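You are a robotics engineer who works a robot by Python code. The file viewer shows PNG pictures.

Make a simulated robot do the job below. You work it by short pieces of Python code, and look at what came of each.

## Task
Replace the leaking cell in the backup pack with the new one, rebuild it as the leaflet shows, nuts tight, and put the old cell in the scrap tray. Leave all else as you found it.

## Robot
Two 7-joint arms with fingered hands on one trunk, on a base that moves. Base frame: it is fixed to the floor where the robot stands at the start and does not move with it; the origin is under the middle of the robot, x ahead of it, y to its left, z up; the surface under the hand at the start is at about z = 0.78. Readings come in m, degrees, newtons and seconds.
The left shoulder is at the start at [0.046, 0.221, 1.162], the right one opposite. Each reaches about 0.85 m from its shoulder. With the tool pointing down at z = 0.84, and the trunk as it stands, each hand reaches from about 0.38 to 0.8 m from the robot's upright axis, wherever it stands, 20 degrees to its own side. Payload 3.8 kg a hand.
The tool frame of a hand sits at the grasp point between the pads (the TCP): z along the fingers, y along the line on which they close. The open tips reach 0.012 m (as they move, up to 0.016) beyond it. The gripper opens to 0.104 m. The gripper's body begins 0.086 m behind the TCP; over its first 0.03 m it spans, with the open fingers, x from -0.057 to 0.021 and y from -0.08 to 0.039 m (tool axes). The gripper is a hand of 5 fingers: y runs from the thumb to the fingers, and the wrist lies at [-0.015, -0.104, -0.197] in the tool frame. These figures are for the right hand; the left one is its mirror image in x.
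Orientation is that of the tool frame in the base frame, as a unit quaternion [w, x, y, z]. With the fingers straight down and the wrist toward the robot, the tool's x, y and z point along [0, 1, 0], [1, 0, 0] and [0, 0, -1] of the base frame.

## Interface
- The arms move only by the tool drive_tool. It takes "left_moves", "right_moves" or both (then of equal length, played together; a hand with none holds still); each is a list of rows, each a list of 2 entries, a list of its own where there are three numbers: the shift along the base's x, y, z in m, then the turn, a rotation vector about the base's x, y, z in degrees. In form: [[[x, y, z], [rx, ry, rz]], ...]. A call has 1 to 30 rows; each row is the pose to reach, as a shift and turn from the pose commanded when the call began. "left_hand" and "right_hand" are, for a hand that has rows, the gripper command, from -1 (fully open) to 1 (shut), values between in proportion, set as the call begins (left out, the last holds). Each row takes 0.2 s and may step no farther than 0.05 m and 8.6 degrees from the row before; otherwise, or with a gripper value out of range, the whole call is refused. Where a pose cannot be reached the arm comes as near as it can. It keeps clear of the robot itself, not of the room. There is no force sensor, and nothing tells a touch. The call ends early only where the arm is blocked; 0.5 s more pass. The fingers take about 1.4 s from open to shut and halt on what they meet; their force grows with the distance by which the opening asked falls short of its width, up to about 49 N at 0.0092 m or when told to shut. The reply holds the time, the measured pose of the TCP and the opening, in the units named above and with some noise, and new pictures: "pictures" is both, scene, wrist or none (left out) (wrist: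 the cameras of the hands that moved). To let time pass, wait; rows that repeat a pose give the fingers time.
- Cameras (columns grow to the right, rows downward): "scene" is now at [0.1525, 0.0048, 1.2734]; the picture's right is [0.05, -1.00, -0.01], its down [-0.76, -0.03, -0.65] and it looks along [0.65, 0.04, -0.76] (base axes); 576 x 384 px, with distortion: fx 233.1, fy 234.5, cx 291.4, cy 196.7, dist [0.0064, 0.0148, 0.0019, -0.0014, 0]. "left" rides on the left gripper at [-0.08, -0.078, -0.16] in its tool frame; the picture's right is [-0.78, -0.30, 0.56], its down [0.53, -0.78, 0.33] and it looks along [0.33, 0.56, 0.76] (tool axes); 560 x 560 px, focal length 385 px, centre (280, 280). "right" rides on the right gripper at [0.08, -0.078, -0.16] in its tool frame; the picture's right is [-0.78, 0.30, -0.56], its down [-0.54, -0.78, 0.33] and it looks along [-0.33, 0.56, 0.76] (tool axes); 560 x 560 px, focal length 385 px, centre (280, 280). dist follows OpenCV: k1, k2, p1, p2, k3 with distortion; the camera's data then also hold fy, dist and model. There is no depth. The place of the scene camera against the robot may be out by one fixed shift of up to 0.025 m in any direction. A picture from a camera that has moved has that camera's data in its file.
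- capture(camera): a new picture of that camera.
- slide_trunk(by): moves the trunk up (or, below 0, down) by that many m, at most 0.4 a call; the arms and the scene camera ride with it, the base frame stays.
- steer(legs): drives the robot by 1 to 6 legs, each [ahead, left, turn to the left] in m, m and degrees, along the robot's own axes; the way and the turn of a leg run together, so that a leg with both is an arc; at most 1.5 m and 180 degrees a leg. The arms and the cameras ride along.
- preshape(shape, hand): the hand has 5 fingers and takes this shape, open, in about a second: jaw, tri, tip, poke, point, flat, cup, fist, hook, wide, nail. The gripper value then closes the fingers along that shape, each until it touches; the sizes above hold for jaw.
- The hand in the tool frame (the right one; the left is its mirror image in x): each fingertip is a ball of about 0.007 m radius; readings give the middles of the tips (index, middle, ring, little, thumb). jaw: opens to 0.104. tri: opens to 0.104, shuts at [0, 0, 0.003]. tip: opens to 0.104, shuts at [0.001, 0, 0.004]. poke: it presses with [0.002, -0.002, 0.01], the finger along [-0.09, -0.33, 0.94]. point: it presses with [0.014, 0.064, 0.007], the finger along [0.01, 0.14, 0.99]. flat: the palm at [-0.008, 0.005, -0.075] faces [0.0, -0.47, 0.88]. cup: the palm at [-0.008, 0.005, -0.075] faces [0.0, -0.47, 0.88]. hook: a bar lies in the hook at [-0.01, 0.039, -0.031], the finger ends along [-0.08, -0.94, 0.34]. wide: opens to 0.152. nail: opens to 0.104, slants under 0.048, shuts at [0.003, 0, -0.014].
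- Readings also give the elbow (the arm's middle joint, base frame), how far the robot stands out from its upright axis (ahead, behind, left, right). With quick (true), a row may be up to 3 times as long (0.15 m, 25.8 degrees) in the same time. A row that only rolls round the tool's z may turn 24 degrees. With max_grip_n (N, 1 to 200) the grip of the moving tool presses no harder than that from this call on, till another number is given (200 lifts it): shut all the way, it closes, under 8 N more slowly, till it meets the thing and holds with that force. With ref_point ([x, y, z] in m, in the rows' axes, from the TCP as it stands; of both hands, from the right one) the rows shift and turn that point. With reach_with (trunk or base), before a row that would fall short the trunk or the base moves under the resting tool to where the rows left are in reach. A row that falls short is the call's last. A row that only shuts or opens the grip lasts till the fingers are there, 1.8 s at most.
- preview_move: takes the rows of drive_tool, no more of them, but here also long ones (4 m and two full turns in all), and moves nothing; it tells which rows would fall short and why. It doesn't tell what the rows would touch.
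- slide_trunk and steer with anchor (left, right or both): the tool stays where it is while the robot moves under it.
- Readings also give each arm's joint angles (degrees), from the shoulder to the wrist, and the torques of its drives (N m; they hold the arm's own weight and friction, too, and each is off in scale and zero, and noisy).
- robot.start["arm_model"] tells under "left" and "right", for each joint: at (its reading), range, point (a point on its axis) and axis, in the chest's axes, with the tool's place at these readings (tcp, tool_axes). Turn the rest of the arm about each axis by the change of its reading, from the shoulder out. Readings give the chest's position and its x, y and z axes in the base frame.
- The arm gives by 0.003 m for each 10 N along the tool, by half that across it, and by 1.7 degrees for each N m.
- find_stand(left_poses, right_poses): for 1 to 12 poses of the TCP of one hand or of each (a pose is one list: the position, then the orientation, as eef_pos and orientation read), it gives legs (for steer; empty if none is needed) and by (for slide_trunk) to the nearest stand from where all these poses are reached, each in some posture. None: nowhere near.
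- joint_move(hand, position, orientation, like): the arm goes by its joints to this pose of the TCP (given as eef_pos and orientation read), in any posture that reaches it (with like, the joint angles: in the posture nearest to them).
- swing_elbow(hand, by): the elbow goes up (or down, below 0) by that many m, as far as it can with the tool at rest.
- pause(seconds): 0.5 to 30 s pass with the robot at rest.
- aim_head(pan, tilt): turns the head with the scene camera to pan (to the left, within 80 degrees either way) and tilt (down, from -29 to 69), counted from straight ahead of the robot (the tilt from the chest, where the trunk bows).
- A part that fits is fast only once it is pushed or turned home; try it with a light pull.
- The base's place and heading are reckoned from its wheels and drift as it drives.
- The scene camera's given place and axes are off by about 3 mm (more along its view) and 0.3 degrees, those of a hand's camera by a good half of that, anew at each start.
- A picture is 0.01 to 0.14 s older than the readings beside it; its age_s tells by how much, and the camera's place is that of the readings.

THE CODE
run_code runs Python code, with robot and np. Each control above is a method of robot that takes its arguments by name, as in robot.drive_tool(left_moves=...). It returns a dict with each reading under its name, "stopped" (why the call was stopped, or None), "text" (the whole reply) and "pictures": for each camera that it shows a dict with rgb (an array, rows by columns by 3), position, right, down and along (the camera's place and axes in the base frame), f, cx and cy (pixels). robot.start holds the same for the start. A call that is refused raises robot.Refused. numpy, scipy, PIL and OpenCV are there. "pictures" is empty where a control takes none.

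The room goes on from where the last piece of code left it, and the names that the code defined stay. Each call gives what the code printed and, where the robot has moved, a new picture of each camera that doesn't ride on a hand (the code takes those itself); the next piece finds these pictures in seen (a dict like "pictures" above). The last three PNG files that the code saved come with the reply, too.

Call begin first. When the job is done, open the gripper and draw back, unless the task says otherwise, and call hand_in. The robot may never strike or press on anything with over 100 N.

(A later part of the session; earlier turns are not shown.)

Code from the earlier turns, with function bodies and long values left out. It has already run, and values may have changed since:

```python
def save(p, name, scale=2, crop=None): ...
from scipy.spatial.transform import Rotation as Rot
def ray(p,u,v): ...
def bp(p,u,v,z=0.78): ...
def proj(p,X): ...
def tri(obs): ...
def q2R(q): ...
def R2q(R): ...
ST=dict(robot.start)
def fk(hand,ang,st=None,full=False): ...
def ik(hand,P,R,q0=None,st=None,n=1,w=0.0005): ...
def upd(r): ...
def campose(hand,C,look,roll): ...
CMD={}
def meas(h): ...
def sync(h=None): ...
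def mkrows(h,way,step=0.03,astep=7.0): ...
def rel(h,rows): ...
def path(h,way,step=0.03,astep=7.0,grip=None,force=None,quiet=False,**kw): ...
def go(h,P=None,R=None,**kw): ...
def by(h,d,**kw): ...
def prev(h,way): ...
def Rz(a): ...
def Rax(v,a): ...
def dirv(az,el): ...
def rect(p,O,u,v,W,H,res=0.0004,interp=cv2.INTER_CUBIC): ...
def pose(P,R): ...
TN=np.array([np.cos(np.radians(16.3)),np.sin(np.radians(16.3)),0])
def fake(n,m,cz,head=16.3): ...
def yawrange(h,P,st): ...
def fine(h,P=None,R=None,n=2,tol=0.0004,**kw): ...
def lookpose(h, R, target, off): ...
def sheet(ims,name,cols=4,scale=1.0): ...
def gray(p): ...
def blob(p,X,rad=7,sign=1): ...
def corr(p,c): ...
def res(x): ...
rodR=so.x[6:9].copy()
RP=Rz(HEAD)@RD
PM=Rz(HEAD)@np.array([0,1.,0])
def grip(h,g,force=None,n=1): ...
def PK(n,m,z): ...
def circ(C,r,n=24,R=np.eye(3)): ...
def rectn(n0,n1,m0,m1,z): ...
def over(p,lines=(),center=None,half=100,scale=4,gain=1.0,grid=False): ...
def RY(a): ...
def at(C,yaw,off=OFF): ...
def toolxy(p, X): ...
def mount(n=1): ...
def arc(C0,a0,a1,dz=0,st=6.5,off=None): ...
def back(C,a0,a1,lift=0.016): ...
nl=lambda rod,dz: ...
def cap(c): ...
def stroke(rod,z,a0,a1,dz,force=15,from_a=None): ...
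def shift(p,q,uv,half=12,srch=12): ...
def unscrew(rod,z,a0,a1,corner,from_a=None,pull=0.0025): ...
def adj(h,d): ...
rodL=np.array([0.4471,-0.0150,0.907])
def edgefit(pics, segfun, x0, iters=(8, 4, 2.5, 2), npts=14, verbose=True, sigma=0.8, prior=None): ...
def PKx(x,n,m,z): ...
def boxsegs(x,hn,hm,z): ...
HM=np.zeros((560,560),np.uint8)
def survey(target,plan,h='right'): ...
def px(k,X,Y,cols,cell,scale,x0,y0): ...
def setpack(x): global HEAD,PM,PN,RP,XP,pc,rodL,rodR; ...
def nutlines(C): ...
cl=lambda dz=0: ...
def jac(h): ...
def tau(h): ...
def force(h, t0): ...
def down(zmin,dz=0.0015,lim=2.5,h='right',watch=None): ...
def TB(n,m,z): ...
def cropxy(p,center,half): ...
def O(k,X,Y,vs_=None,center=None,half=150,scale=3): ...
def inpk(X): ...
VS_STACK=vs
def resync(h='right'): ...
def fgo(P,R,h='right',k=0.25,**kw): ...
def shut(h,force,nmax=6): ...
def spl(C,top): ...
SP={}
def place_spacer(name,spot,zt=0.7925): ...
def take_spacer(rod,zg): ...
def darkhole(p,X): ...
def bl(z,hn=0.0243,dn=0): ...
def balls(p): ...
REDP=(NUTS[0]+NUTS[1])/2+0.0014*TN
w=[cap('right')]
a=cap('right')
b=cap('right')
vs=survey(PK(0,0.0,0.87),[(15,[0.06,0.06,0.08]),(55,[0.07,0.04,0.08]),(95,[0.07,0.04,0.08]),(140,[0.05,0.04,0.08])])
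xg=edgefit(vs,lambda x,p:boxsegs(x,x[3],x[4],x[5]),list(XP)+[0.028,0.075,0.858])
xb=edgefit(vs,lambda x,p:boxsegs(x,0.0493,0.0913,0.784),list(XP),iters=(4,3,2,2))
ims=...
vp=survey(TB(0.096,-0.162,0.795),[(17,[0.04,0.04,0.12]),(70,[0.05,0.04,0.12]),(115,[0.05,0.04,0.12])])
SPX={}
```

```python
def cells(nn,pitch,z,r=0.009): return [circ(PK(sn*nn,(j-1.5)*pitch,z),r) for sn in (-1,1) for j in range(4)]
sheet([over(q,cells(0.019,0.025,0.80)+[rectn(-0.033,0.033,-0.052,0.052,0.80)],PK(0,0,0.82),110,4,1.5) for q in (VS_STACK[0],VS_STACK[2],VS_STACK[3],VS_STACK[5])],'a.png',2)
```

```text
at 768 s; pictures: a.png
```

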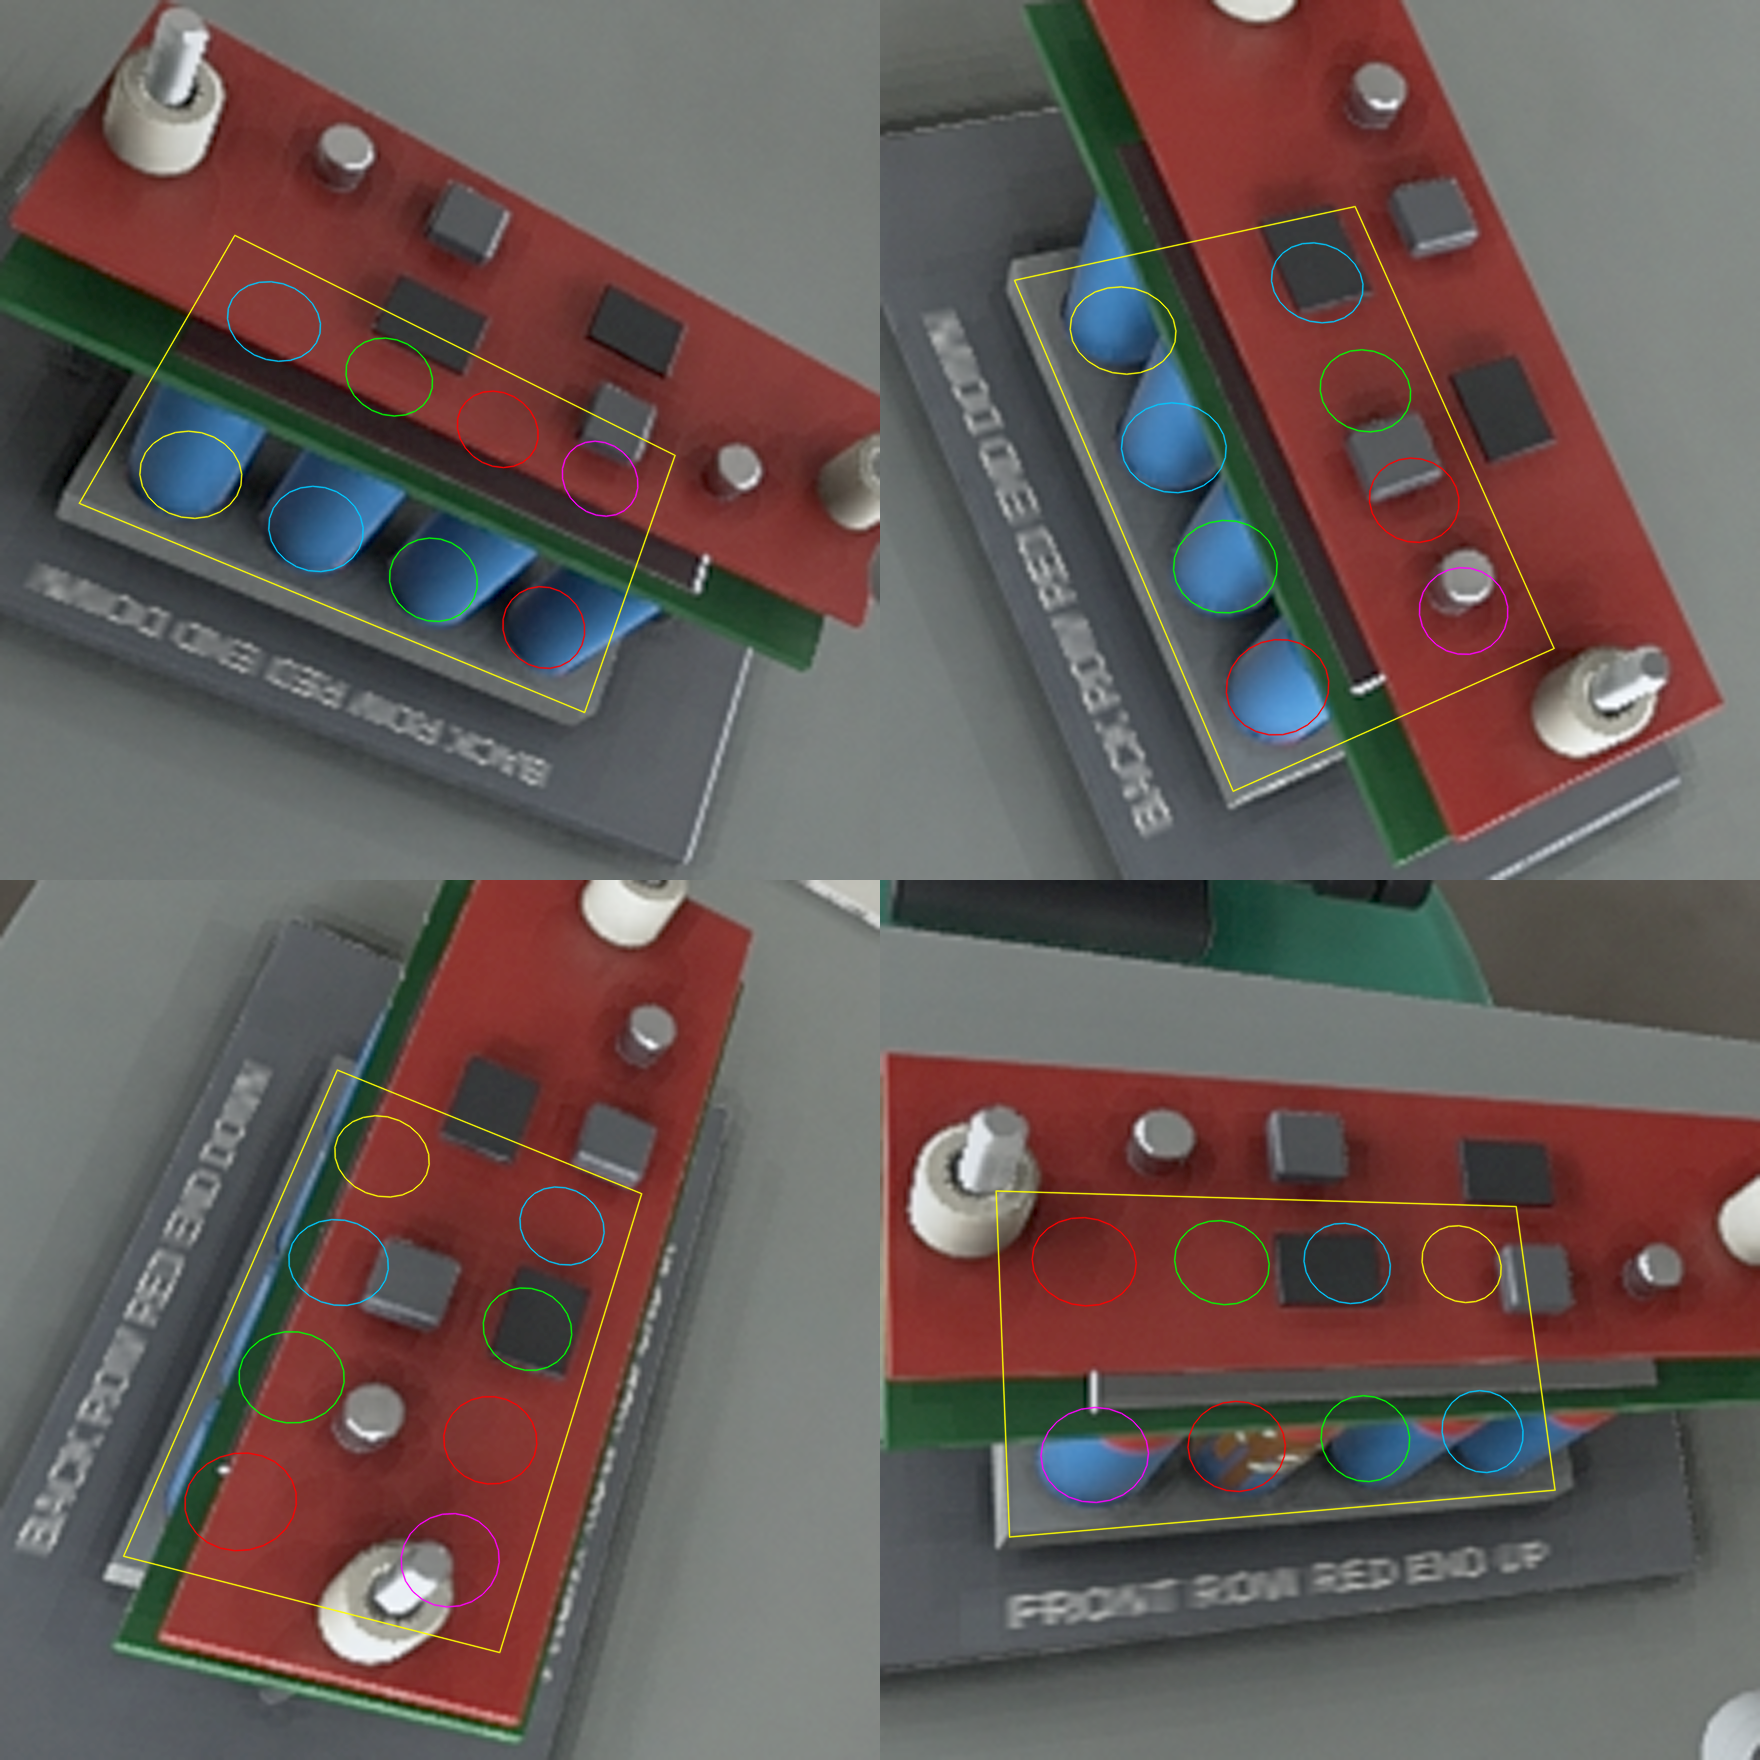

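```python
fgo(TB(0.1,-0.15,0.96),RY(60)); fgo(PK(0.001,0,0.95),RP); grip('right',-0.27,force=15,n=2)
fgo(PK(0.001,0,0.875),RP,step=0.012); fgo(PK(0.001,0,0.8606),RP,step=0.006); a=cap('right'); GREEN_OPEN0=a
shut('right',5); b=cap('right')
sheet([over(x,bl(0.858,0.028)+balls(x),(230,335),130,3.4,1.5) for x in (a,b)],'a.png',2)
```

```text
right at [ 0.5957 -0.1993  0.9603] err [-4.8805 -4.5959  0.3   ] aerr [ 0.1 -0.  -5.5] w 0.0304 q [100.4, 55.3, -121.8, 95.9, 92.6, -27.8, 0.1]
clock: 770.5
left_eef_pos: [0.3602, 0.251, 1.2091]
left_orientation: [-0.003, 0.601, 0.799, -0.001]
left_width: 0.1037
left_shape: jaw
left_fingertips: [[-0.006, 0.0576, 0.0033], [0.011, 0.0585, 0.0037], [0.0283, 0.0596, 0.0002], [0.0427, 0.0569, -0.0192], [-0.0003, -0.0596, 0.0024]]
left_joint angles: [44.6, 62.6, -11.6, 125.1, 64.6, -101.9, 36.7]
left_joint torques: [6.24, 2.79, 4.3, 1.05, -0.5, 0.53, 0.15]
left_elbow: [0.0305, 0.3451, 1.1949]
right_eef_pos: [0.5957, -0.1993, 0.9603]
right_orientation: [0.0, 0.305, 0.952, 0.001]
right_width: 0.0304
right_shape: tri
right_fingertips: [[0.0079, 0.0221, 0.0041], [-0.0092, 0.0238, 0.0043], [-0.0249, -0.0067, -0.0549], [-0.036, -0.0082, -0.0617], [-0.0005, -0.0234, 0.0027]]
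right_joint angles: [100.4, 55.3, -121.8, 95.9, 92.6, -27.8, 0.1]
right_joint torques: [16.24, -2.27, 9.32, 0.18, -0.07, 0.47, 0.03]
right_elbow: [0.3514, -0.5196, 1.2973]
right joints allow a turn about the tool's z of: [0.0, 0.0]
trunk travel left (down, up): [-0.354, 0.103]
robot x, y, heading: [0.0289, -0.1445, 16.0]
stands out: [0.587, 0.336, 0.557, 0.523]
chest position: [0.0103, -0.1525, 1.2823]
chest axes: [[0.9608, 0.2757, -0.0295], [-0.2758, 0.9612, -0.0001], [0.0283, 0.0082, 0.9996]]
head pan, tilt: [0.0, 50.0]
Traceback (most recent call last):
  File "code64", line 2, in <module>
    fgo(TB(0.1,-0.15,0.96),RY(60)); fgo(PK(0.001,0,0.95),RP); grip('right',-0.27,force=15,n=2)
    ~~~^^^^^^^^^^^^^^^^^^^^^^^^^^^
  File "code48", line 15, in fgo
    print(r['text']); raise RuntimeError('off the intended pose')
                      ^^^^^^^^^^^^^^^^^^^^^^^^^^^^^^^^^^^^^^^^^^^
RuntimeError: off the intended pose
at 771 s; pictures: scene
```

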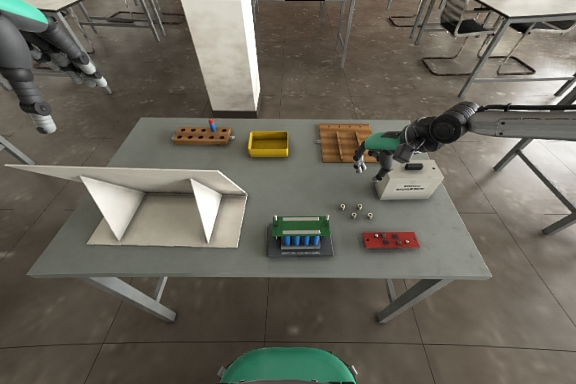

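```python
resync()
def survey(target,plan,h='right'):
    out=[]
    for yaw,off in plan:
        R=RY(yaw); P=lookpose(h,R,target,off); r=go(h,P,R,quiet=True,astep=7)
        Pm,Rm=meas(h)
        if r.get('stopped') or np.linalg.norm(Pm-P)>0.0045 or np.degrees(Rot.from_matrix(Rm@R.T).magnitude())>1.2:
            print('survey off',Pm-P,[l for l in r['text'].split('\n') if ':' not in l[:32] or 'short' in l]); resync(h)
        p=cap(h); p['mask']=HM; out.append(p)
    return out
fgo(PK(0.001,-0.03,0.96),RP); fgo(PK(0.001,0,0.95),RP); grip('right',-0.27,force=15,n=2)
fgo(PK(0.001,0,0.875),RP,step=0.012); fgo(PK(0.001,0,0.8606),RP,step=0.006); a=cap('right'); GREEN_OPEN0=a
shut('right',5); b=cap('right')
sheet([over(x,bl(0.858,0.028)+balls(x),(230,335),130,3.4,1.5) for x in (a,b)],'a.png',2)
```

```text
resync [ 0.54 -0.46 -0.22] [ 0.0156 -0.1014  0.144 ]
right at [ 0.471  -0.0892  0.9583] err [ 0.5982  0.8712 -1.7   ] aerr [-0.   0.3 -0.1] w 0.0304 q [92.3, 38.8, -113.0, 118.7, 39.8, -68.5, 95.0]
right at [ 0.4615 -0.0617  0.9503] err [-0.0555 -0.2949  0.3   ] aerr [ 0.  -0.   0.1] w 0.0304 q [91.4, 32.6, -113.0, 115.7, 39.6, -70.1, 98.1]
right at [ 0.4608 -0.0604  0.8746] err [-0.7555  1.0051 -0.4   ] aerr [-0.  -0.   0.1] w 0.0644 q [82.7, 29.0, -116.8, 107.8, 30.2, -65.6, 102.2]
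right at [ 0.4614 -0.061   0.862 ] err [-0.1555  0.4051  1.4   ] aerr [-0.  -0.   0.1] w 0.0644 q [81.0, 28.3, -117.1, 105.9, 28.6, -64.7, 102.7]
shut 1 0.0531 [[0.009, 0.0319, 0.0043], [-0.0086, 0.032, 0.0038], [-0.0248, -0.0071, -0.0628], [-0.0365, -0.007, -0.0679], [0.0001, -0.0366, 0.0025]]
at 782 s; pictures: scene, a.png
```

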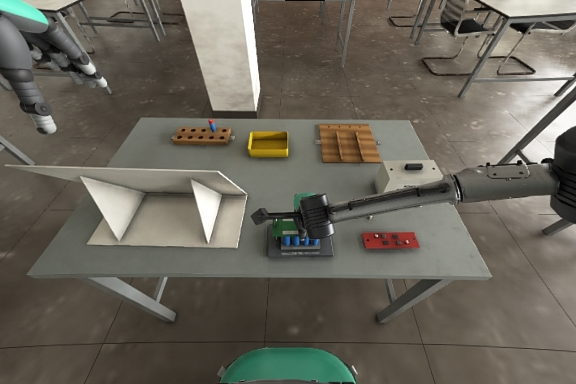

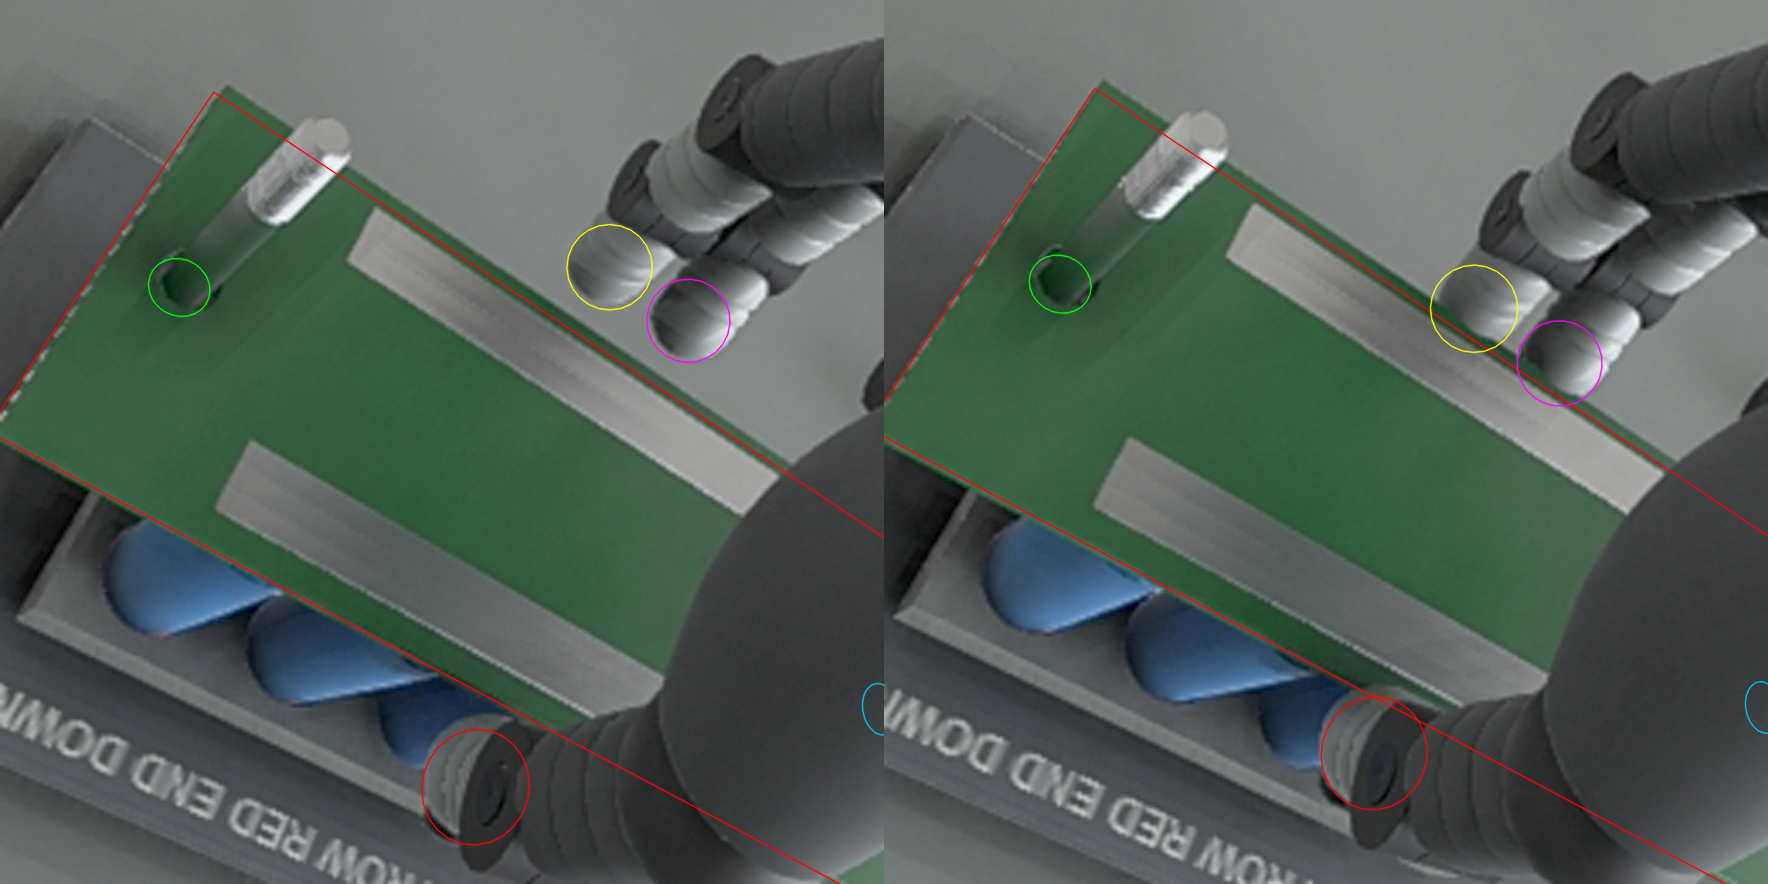

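```python
shut('right',5); b=cap('right')
ims=[]
for dz in (0.005,0.018,0.024,0.025):
    by('right',[0,0,dz],step=0.003); c=cap('right'); print(ST['right_fingertips'][:2],ST['right_fingertips'][4],shift(b,c,(206,267))[0],shift(b,c,(168,345))[0])
    ims.append(over(c,[],(230,335),130,3,1.5))
    if ST['right_width']<0.044: break
GREEN_HELD=c
sheet(ims,'a.png',2)
```

```text
shut 1 0.0531 [[0.009, 0.0319, 0.0043], [-0.0086, 0.032, 0.0038], [-0.0253, -0.0046, -0.0633], [-0.0369, -0.0062, -0.0692], [0.0001, -0.0366, 0.0025]]
right at [ 0.4626 -0.0618  0.8652] err [ 1.0833 -0.4962 -0.75  ] aerr [-0.1 -0.1  0.1] w 0.0531 q [81.4, 28.7, -116.8, 106.5, 29.1, -65.0, 102.3]
[[0.009, 0.0319, 0.0043], [-0.0086, 0.032, 0.0038]] [0.0001, -0.0366, 0.0025] [-0.7978  0.2231] [-0.5027  0.1829]
right at [ 0.462  -0.061   0.8831] err [ 0.4833  0.3038 -0.85  ] aerr [-0.  -0.   0.1] w 0.0531 q [84.3, 29.4, -116.7, 108.9, 31.6, -66.0, 101.9]
[[0.009, 0.0319, 0.0043], [-0.0086, 0.032, 0.0038]] [0.0001, -0.0366, 0.0025] [-0.6378  0.5048] [-0.5948  0.2592]
right at [ 0.4629 -0.0613  0.9081] err [1.3833 0.0038 0.15  ] aerr [-0.  -0.   0.1] w 0.0531 q [86.4, 30.8, -114.9, 111.8, 34.2, -67.9, 100.2]
[[0.009, 0.0319, 0.0043], [-0.0086, 0.032, 0.0038]] [0.0001, -0.0366, 0.0025] [-0.7242  0.6225] [-0.5845  0.3663]
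right at [ 0.4615 -0.0621  0.9338] err [-0.0167 -0.7962  0.85  ] aerr [-0.  -0.   0.1] w 0.0531 q [89.5, 31.8, -113.9, 114.0, 37.4, -69.0, 99.0]
[[0.009, 0.0319, 0.0043], [-0.0086, 0.032, 0.0038]] [0.0001, -0.0366, 0.0025] [-0.7577  0.635 ] [-0.593   0.3764]
at 790 s; pictures: scene, a.png
```

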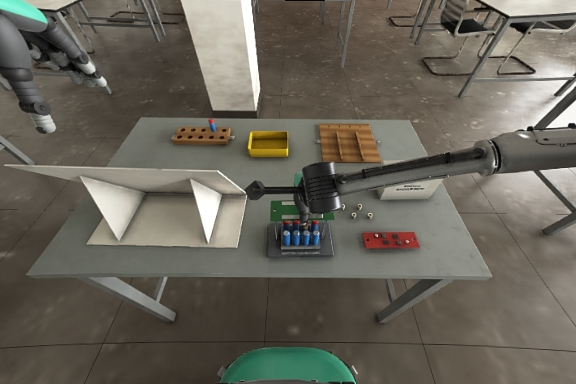

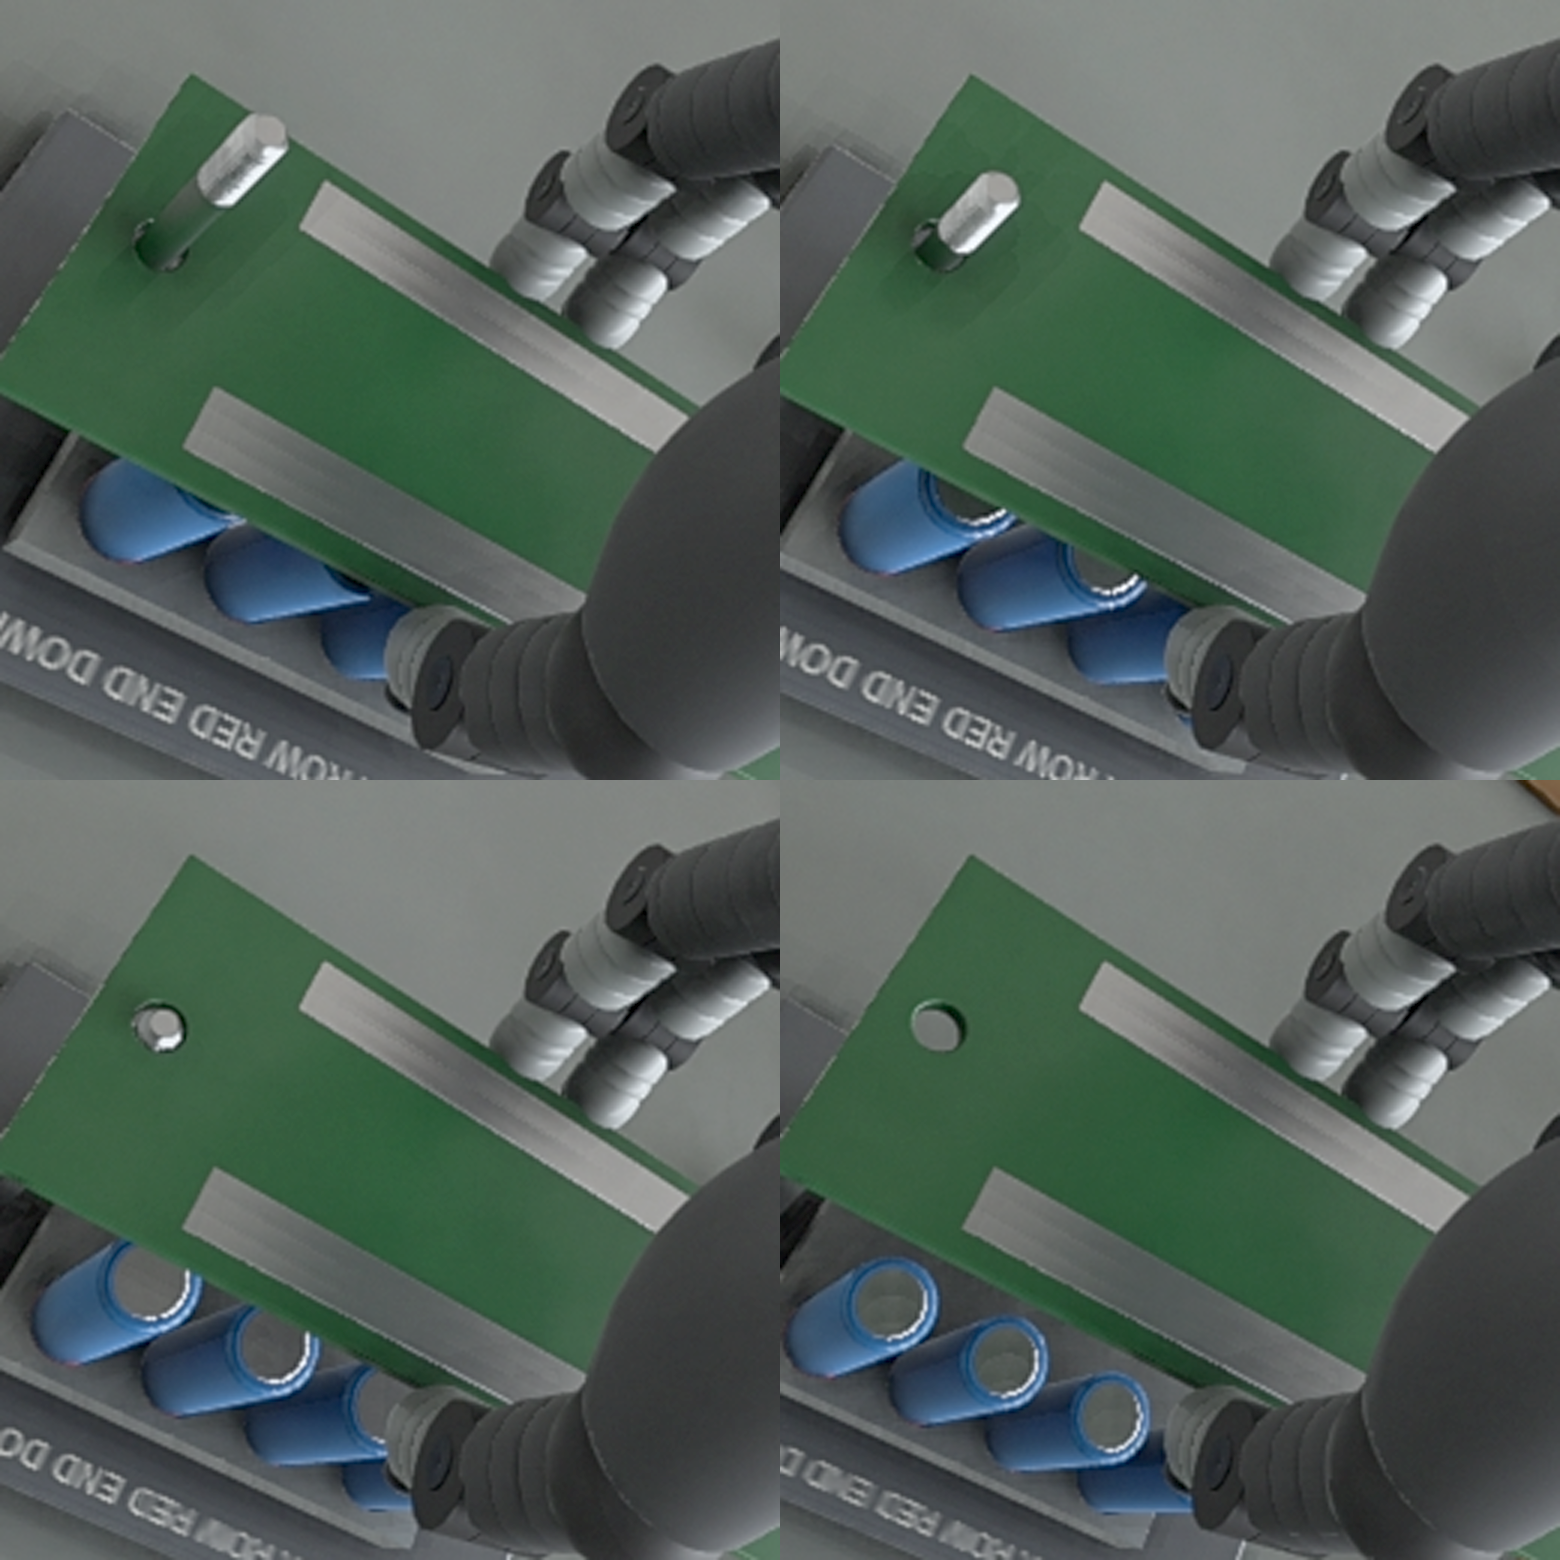

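```python
GP=np.mean(list(SPX.values()),0)+0.002*TN
fgo(PK(0.001,0,0.945),RP,step=0.01); fgo([GP[0],GP[1],0.945],RY(17.2),step=0.015)
fgo([GP[0],GP[1],0.815],RY(17.2),step=0.015); a=cap('right'); fgo([GP[0],GP[1],0.8035],RY(17.2),step=0.005)
w=[cap('right')]; down(0.7975,dz=0.0012,lim=2.4,watch=w)
for x in w: print(shift(w[0],x,(206,267))[0],shift(w[0],x,(168,345))[0])
GREEN_PUT=(CMD['right'][0].copy(),17.2); GREEN_W=w[-1]
grip('right',-0.27,force=5,n=4); b=cap('right'); GREEN_OPEN=b; print(ST['right_width'])
by('right',[0,0,0.03],step=0.008); c=cap('right')
sheet([over(x,[circ(X,0.007) for X in SPX.values()],(230,335),130,3,1.5) for x in (a,w[-1],b,c)],'a.png',2)
```

```text
right at [ 0.4627 -0.0609  0.9442] err [ 1.1445  0.5051 -0.8   ] aerr [-0.  -0.   0.1] w 0.0531 q [90.5, 32.4, -113.0, 115.0, 38.9, -69.8, 98.1]
right at [ 0.603  -0.207   0.9451] err [-0.542 -0.333  0.1  ] aerr [0.1 0.1 0. ] w 0.0531 q [94.4, 53.5, -116.6, 102.4, 47.8, -46.1, 70.5]
right at [ 0.6039 -0.2058  0.8151] err [0.358 0.867 0.1  ] aerr [-0. -0.  0.] w 0.0531 q [78.0, 43.9, -117.7, 86.2, 31.7, -35.7, 83.3]
right at [ 0.6026 -0.2067  0.8038] err [-0.942 -0.033  0.3  ] aerr [-0. -0.  0.] w 0.0531 q [76.1, 43.0, -117.2, 84.3, 30.3, -34.9, 84.1]
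  z 0.8024 meas 0.8011 F [-2.  -1.   2.8]
  z 0.8012 meas 0.8008 F [ 0.2  0.3 -0.5]
  z 0.8 meas 0.7992 F [-0.3  0.  -0.3]
  z 0.7988 meas 0.7989 F [-0.6 -0.1 -0.7]
  z 0.7976 meas 0.8004 F [ 0.5  0.7 -3.7]
[-0.0016  0.0119] [-0.0102 -0.022 ]
[-0.0165  0.0055] [-0.0304  0.0046]
[-0.0033 -0.0041] [ 0.0059 -0.053 ]
[ 0.6592 -0.5282] [ 0.5563 -0.2433]
[-0.001   0.0884] [-0.642   0.9541]
[ 0.5115 -0.1932] [-0.0296  0.7789]
0.065
right at [ 0.604  -0.2077  0.8278] err [ 0.6935 -1.0247  0.225 ] aerr [-0. -0.  0.] w 0.065 q [80.6, 45.0, -118.9, 88.6, 33.1, -36.6, 82.9]
at 803 s; pictures: scene, a.png
```

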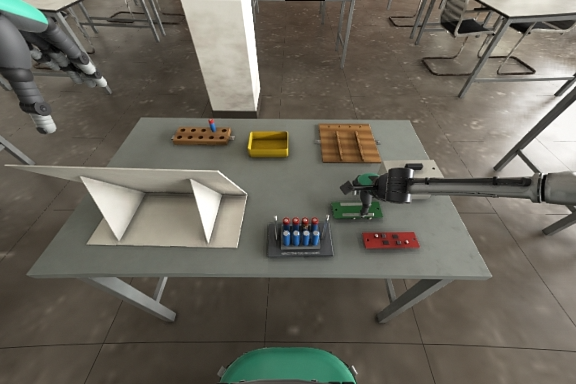

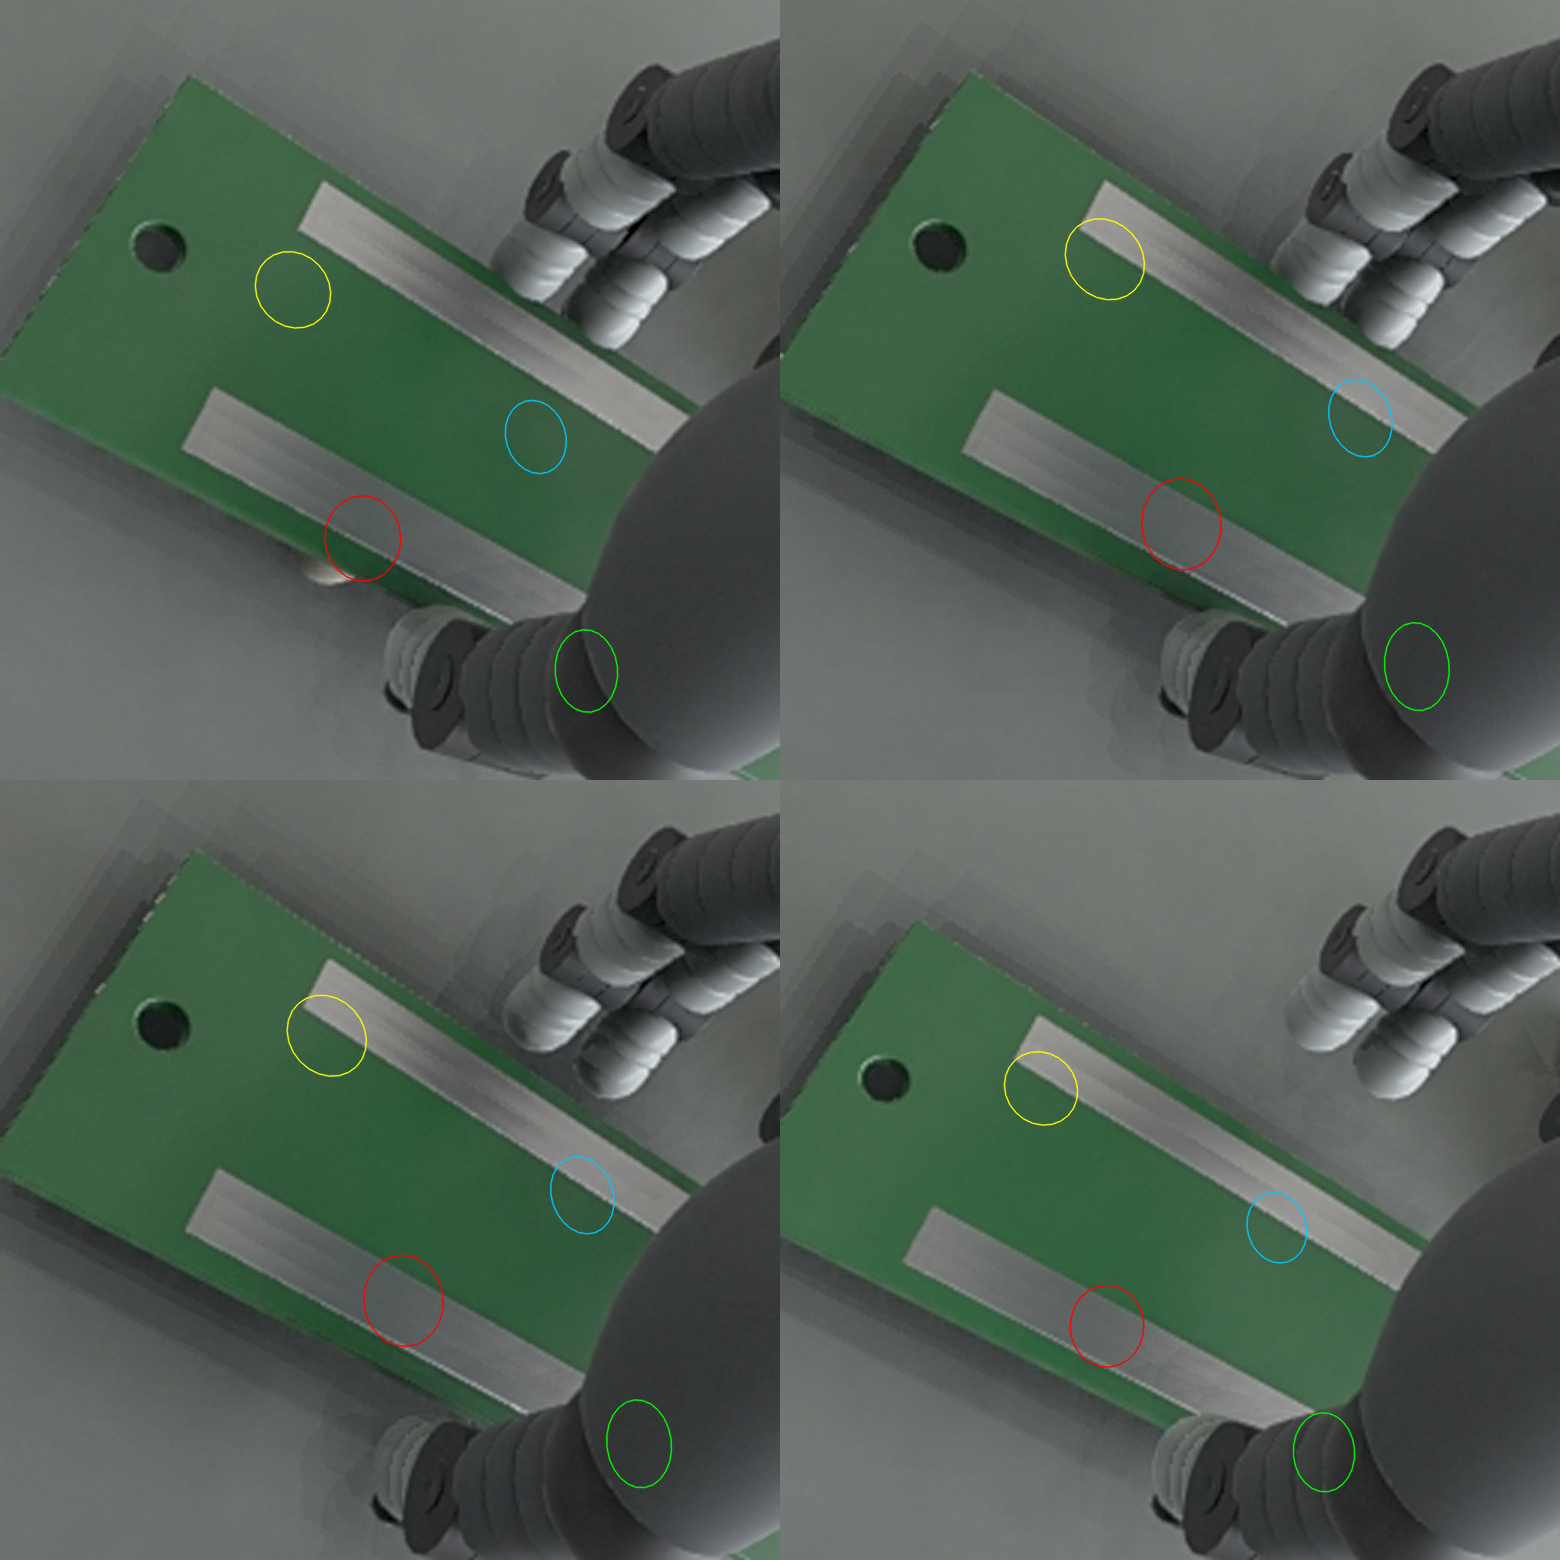

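```python
fgo([GP[0],GP[1],0.96],RY(17.2))
vs=survey(PK(0,0.0,0.87),[(10,[0.06,0.07,0.08]),(25,[0.06,0.0,0.07]),(55,[0.07,0.04,0.07]),(95,[0.07,0.05,0.07]),(130,[0.05,0.04,0.07]),(165,[0.05,0.07,0.07])]); VS_CELLS=vs
sheet([over(q,[],PK(0,0,0.85),110,4,1.3) for q in vs[:4]],'a.png',2)
sheet([over(q,[],PK(0,0,0.85),110,4,1.3) for q in vs[4:]],'b.png',2)
```

```text
right at [ 0.6041 -0.2063  0.96  ] err [0.558 0.367 0.   ] aerr [-0. -0.  0.] w 0.0651 q [96.4, 54.1, -116.6, 103.5, 49.6, -47.1, 69.4]
survey off [-0.0039 -0.0059  0.    ] ['right hand out of reach, approached as far as the arm can: row 5 (row 5: the arm is stretched; short by 0.007 m and 7.0 degrees)', "right joints allow a turn about the tool's z of: [0.0, 0.0]"]
resync [-2.62 -2.16  2.1 ] [ 0.0636 -0.0122  0.1016]
at 818 s; pictures: scene, a.png, b.png
```

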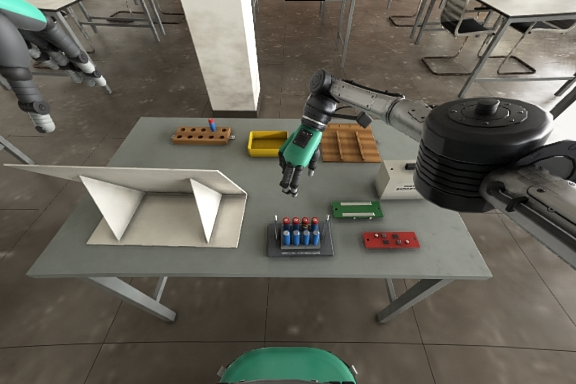

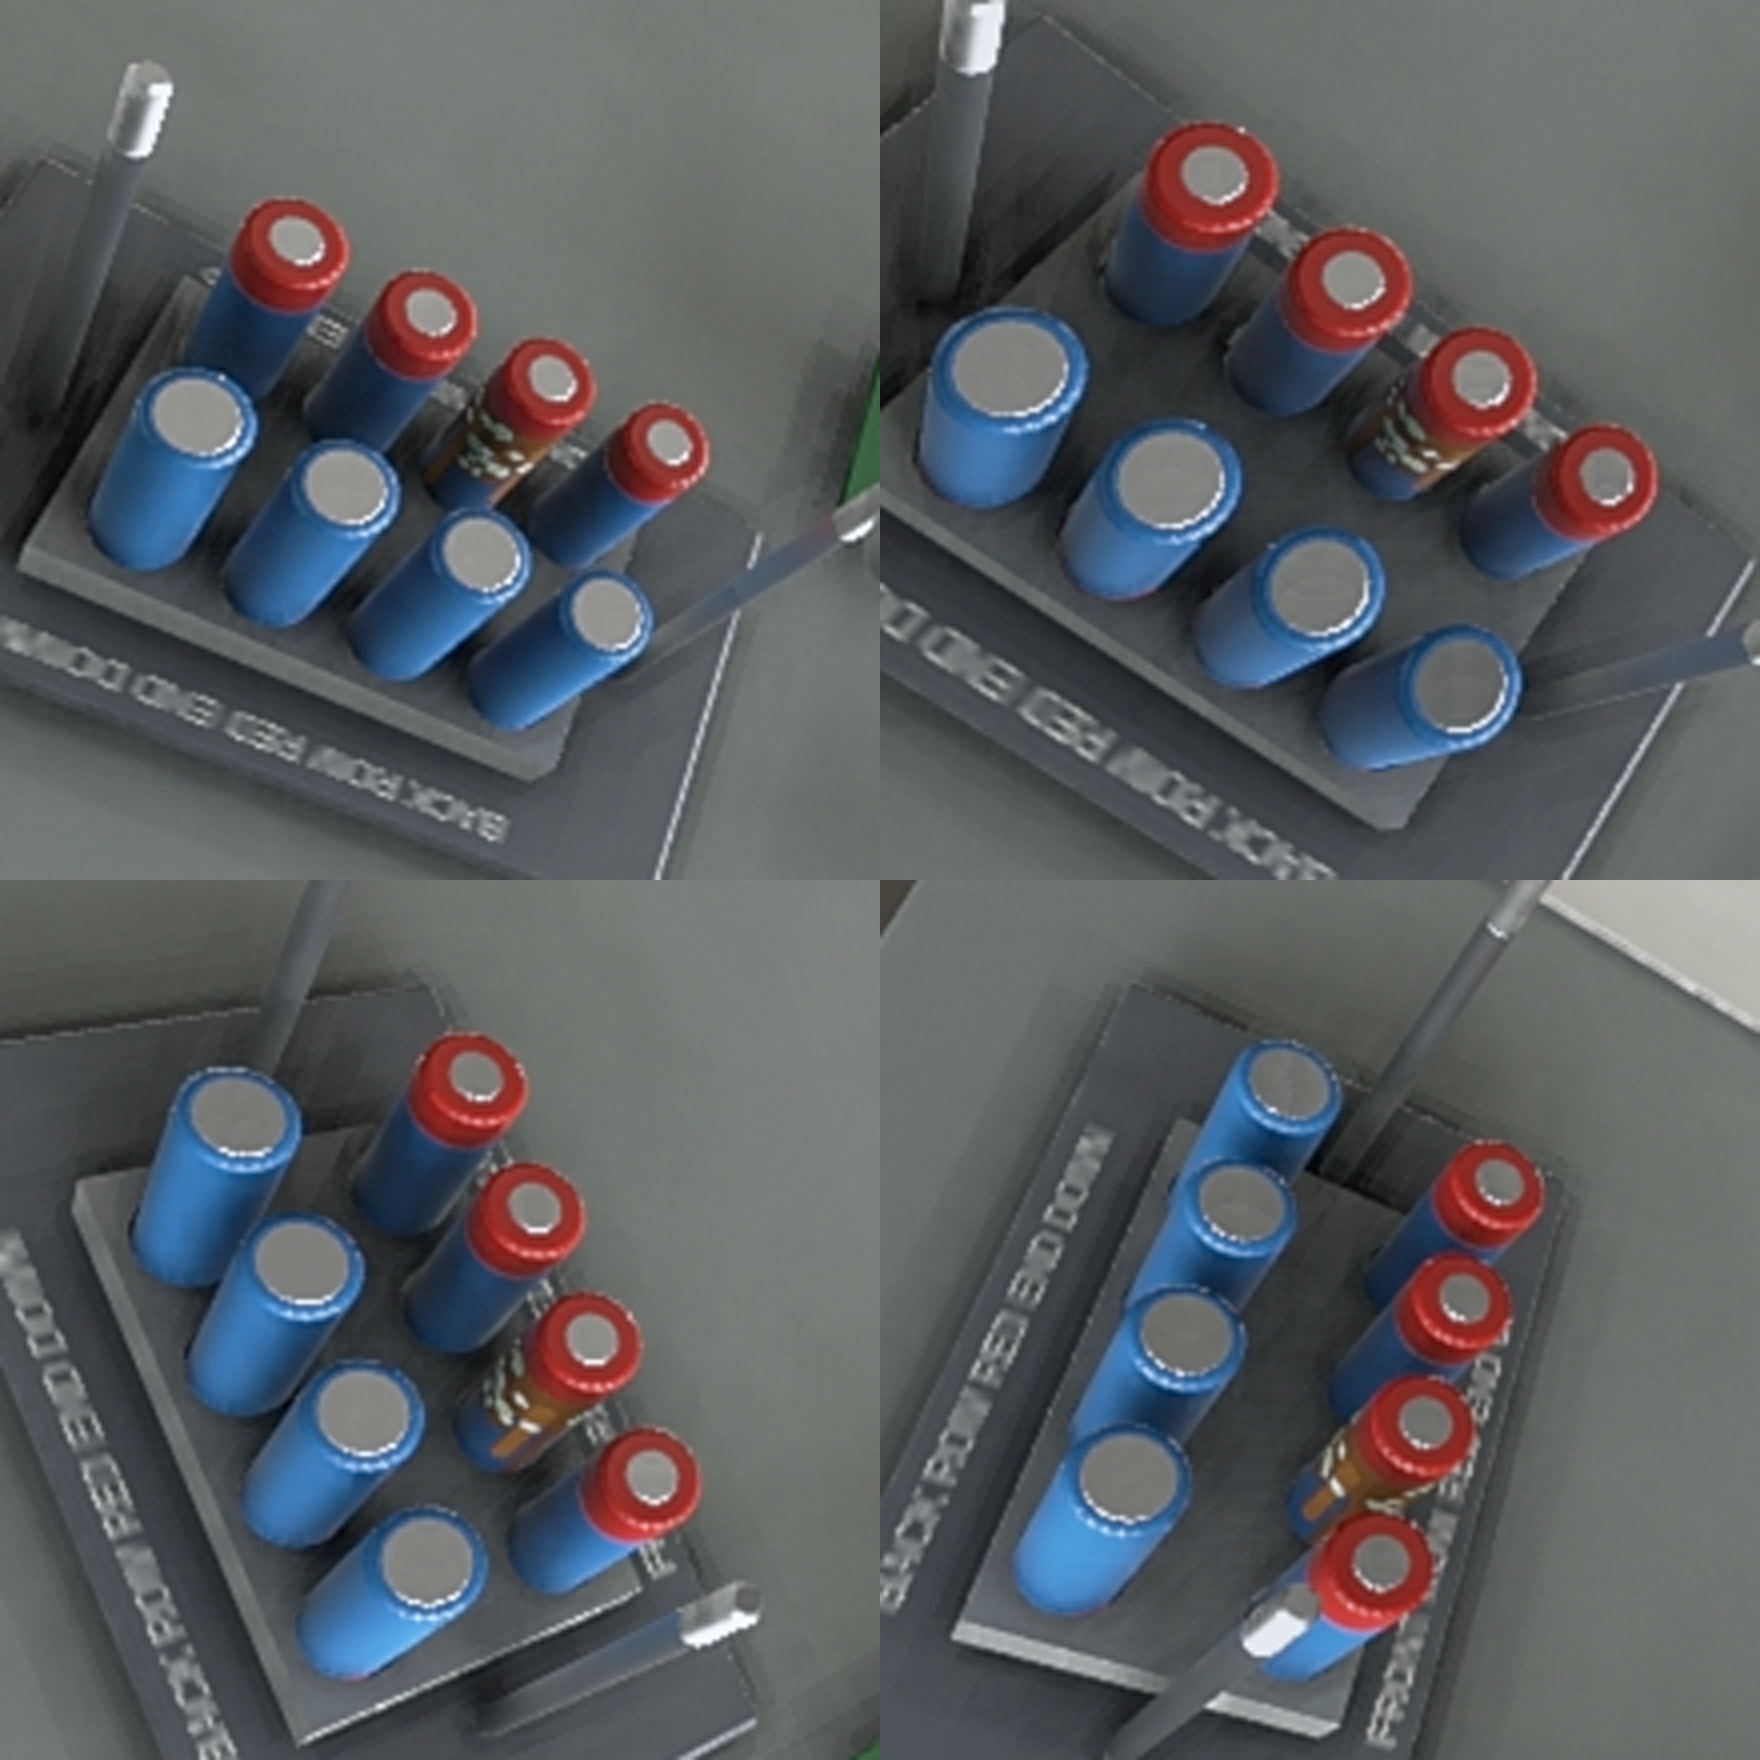

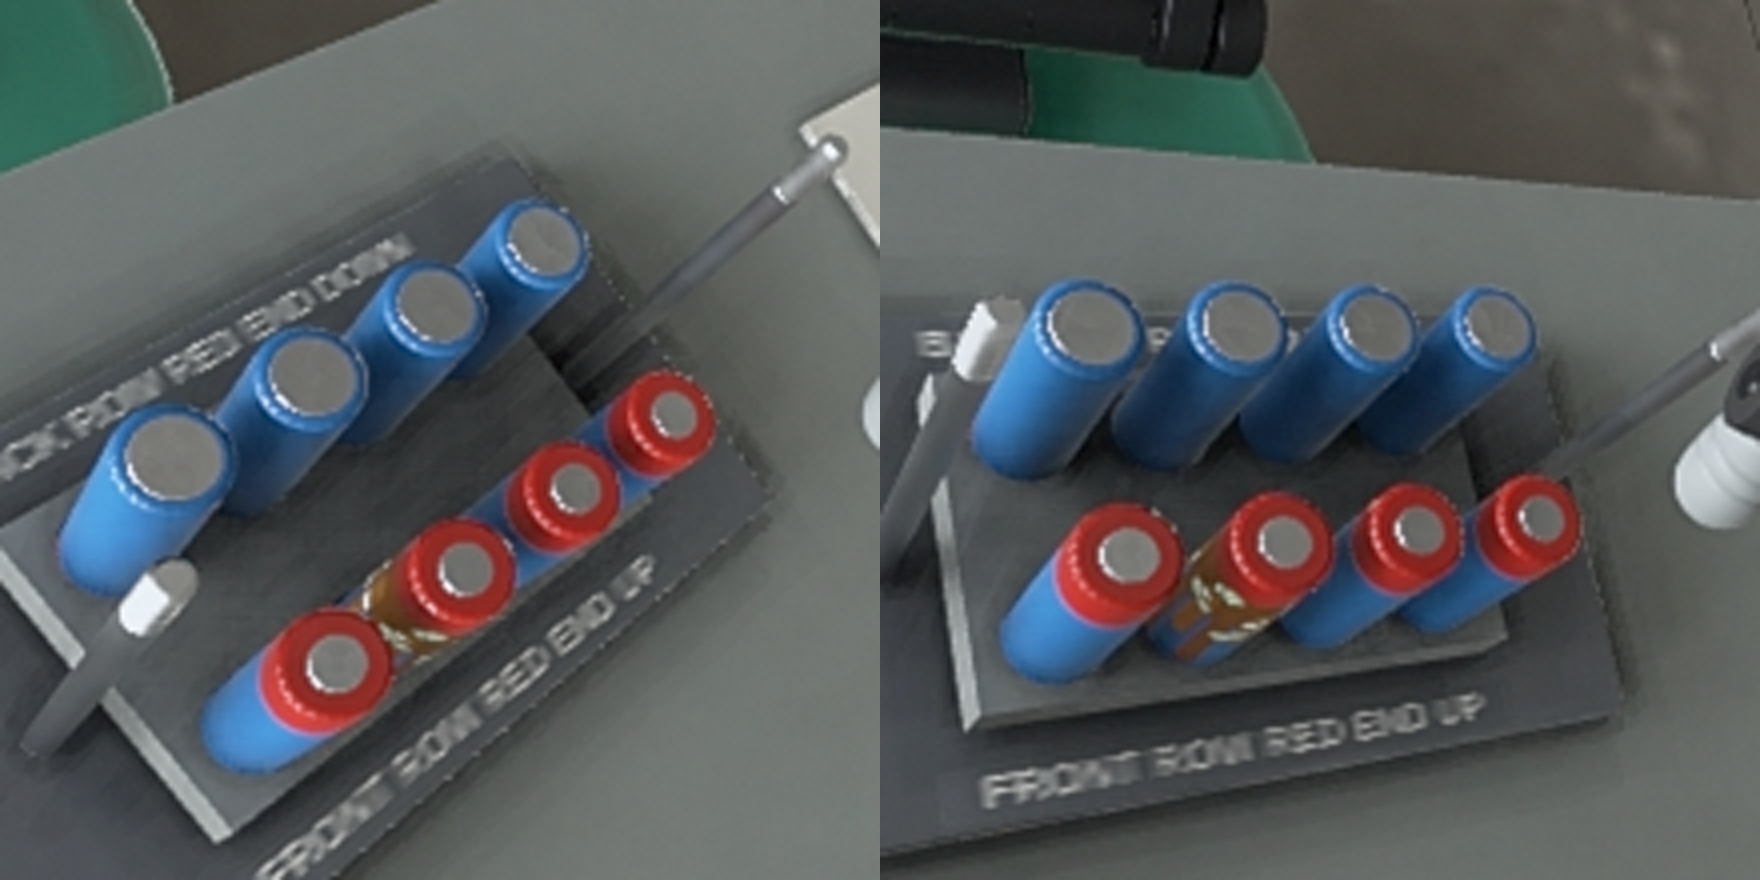

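```python
def O2(k,X,Y): return O(k,X,Y,VS_CELLS,PK(0,0,0.85),110,4)
CT={}
for n,o in dict(bad=[O2(0,551,377),O2(1,1480,378),O2(2,592,1338),O2(3,1425,1421),O2(4,466,570)],
   f0=[O2(0,669,442),O2(1,1608,474),O2(2,650,1475),O2(3,1378,1558),O2(4,337,665)],
   f2=[O2(0,430,311),O2(1,1353,278),O2(2,535,1208),O2(3,1464,1298),O2(4,575,490)],
   f3=[O2(0,297,241),O2(1,1214,175),O2(2,476,1075),O2(3,1498,1181),O2(4,673,415)],
   b1=[O2(0,483,553),O2(1,1318,588),O2(2,367,1413),O2(3,1186,1334),O2(4,312,373)],
   b3=[O2(0,199,412),O2(1,1010,368),O2(2,238,1115),O2(3,1287,1083),O2(4,544,241)]).items():
    X,e=tri(o); CT[n]=X; print(n,inpk(X),(e*1000).round(1))
fgo(PK(0,-0.05,1.0),RY(107)); resync()
Rs=Rax(PM,30)@RY(107)
print(Rs[:,0]); Ps=PK(-0.06,-0.03,1.19)
prev('right',[(Ps,Rs)])
```

```text
bad [ 0.0207 -0.0125  0.8553] [0.1 0.6 0.9 0.3 0.6]
f0 [ 0.0201 -0.0386  0.8558] [0.3 1.1 1.1 0.5 0.6]
f2 [0.021  0.0127 0.8551] [0.2 0.9 0.8 0.3 0.7]
f3 [0.0207 0.0384 0.8554] [0.4 0.8 1.  0.3 0.7]
b1 [-0.0198 -0.0131  0.8563] [0.1 0.3 0.6 0.5 0.6]
b3 [-0.0192  0.0387  0.856 ] [0.5 0.5 0.9 0.6 0.8]
right at [ 0.4738 -0.111   1.0008] err [-1.5437 -1.5232  0.8   ] aerr [ 0.4 -0.5 -0.2] w 0.0651 q [91.5, 49.3, -103.4, 100.6, 116.8, -50.0, -53.2]
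resync [ 0.36  0.64 -0.26] [-0.098   0.0316  0.1131]
[-0.8283 -0.2529  0.5   ]
every row is in reach
right fingertips at the last pose, as now bent (base frame): [[0.393, -0.072, 1.191], [0.407, -0.068, 1.183], [0.462, -0.099, 1.226], [0.475, -0.097, 1.225], [0.423, -0.147, 1.188]]
at 823 s; pictures: scene
```

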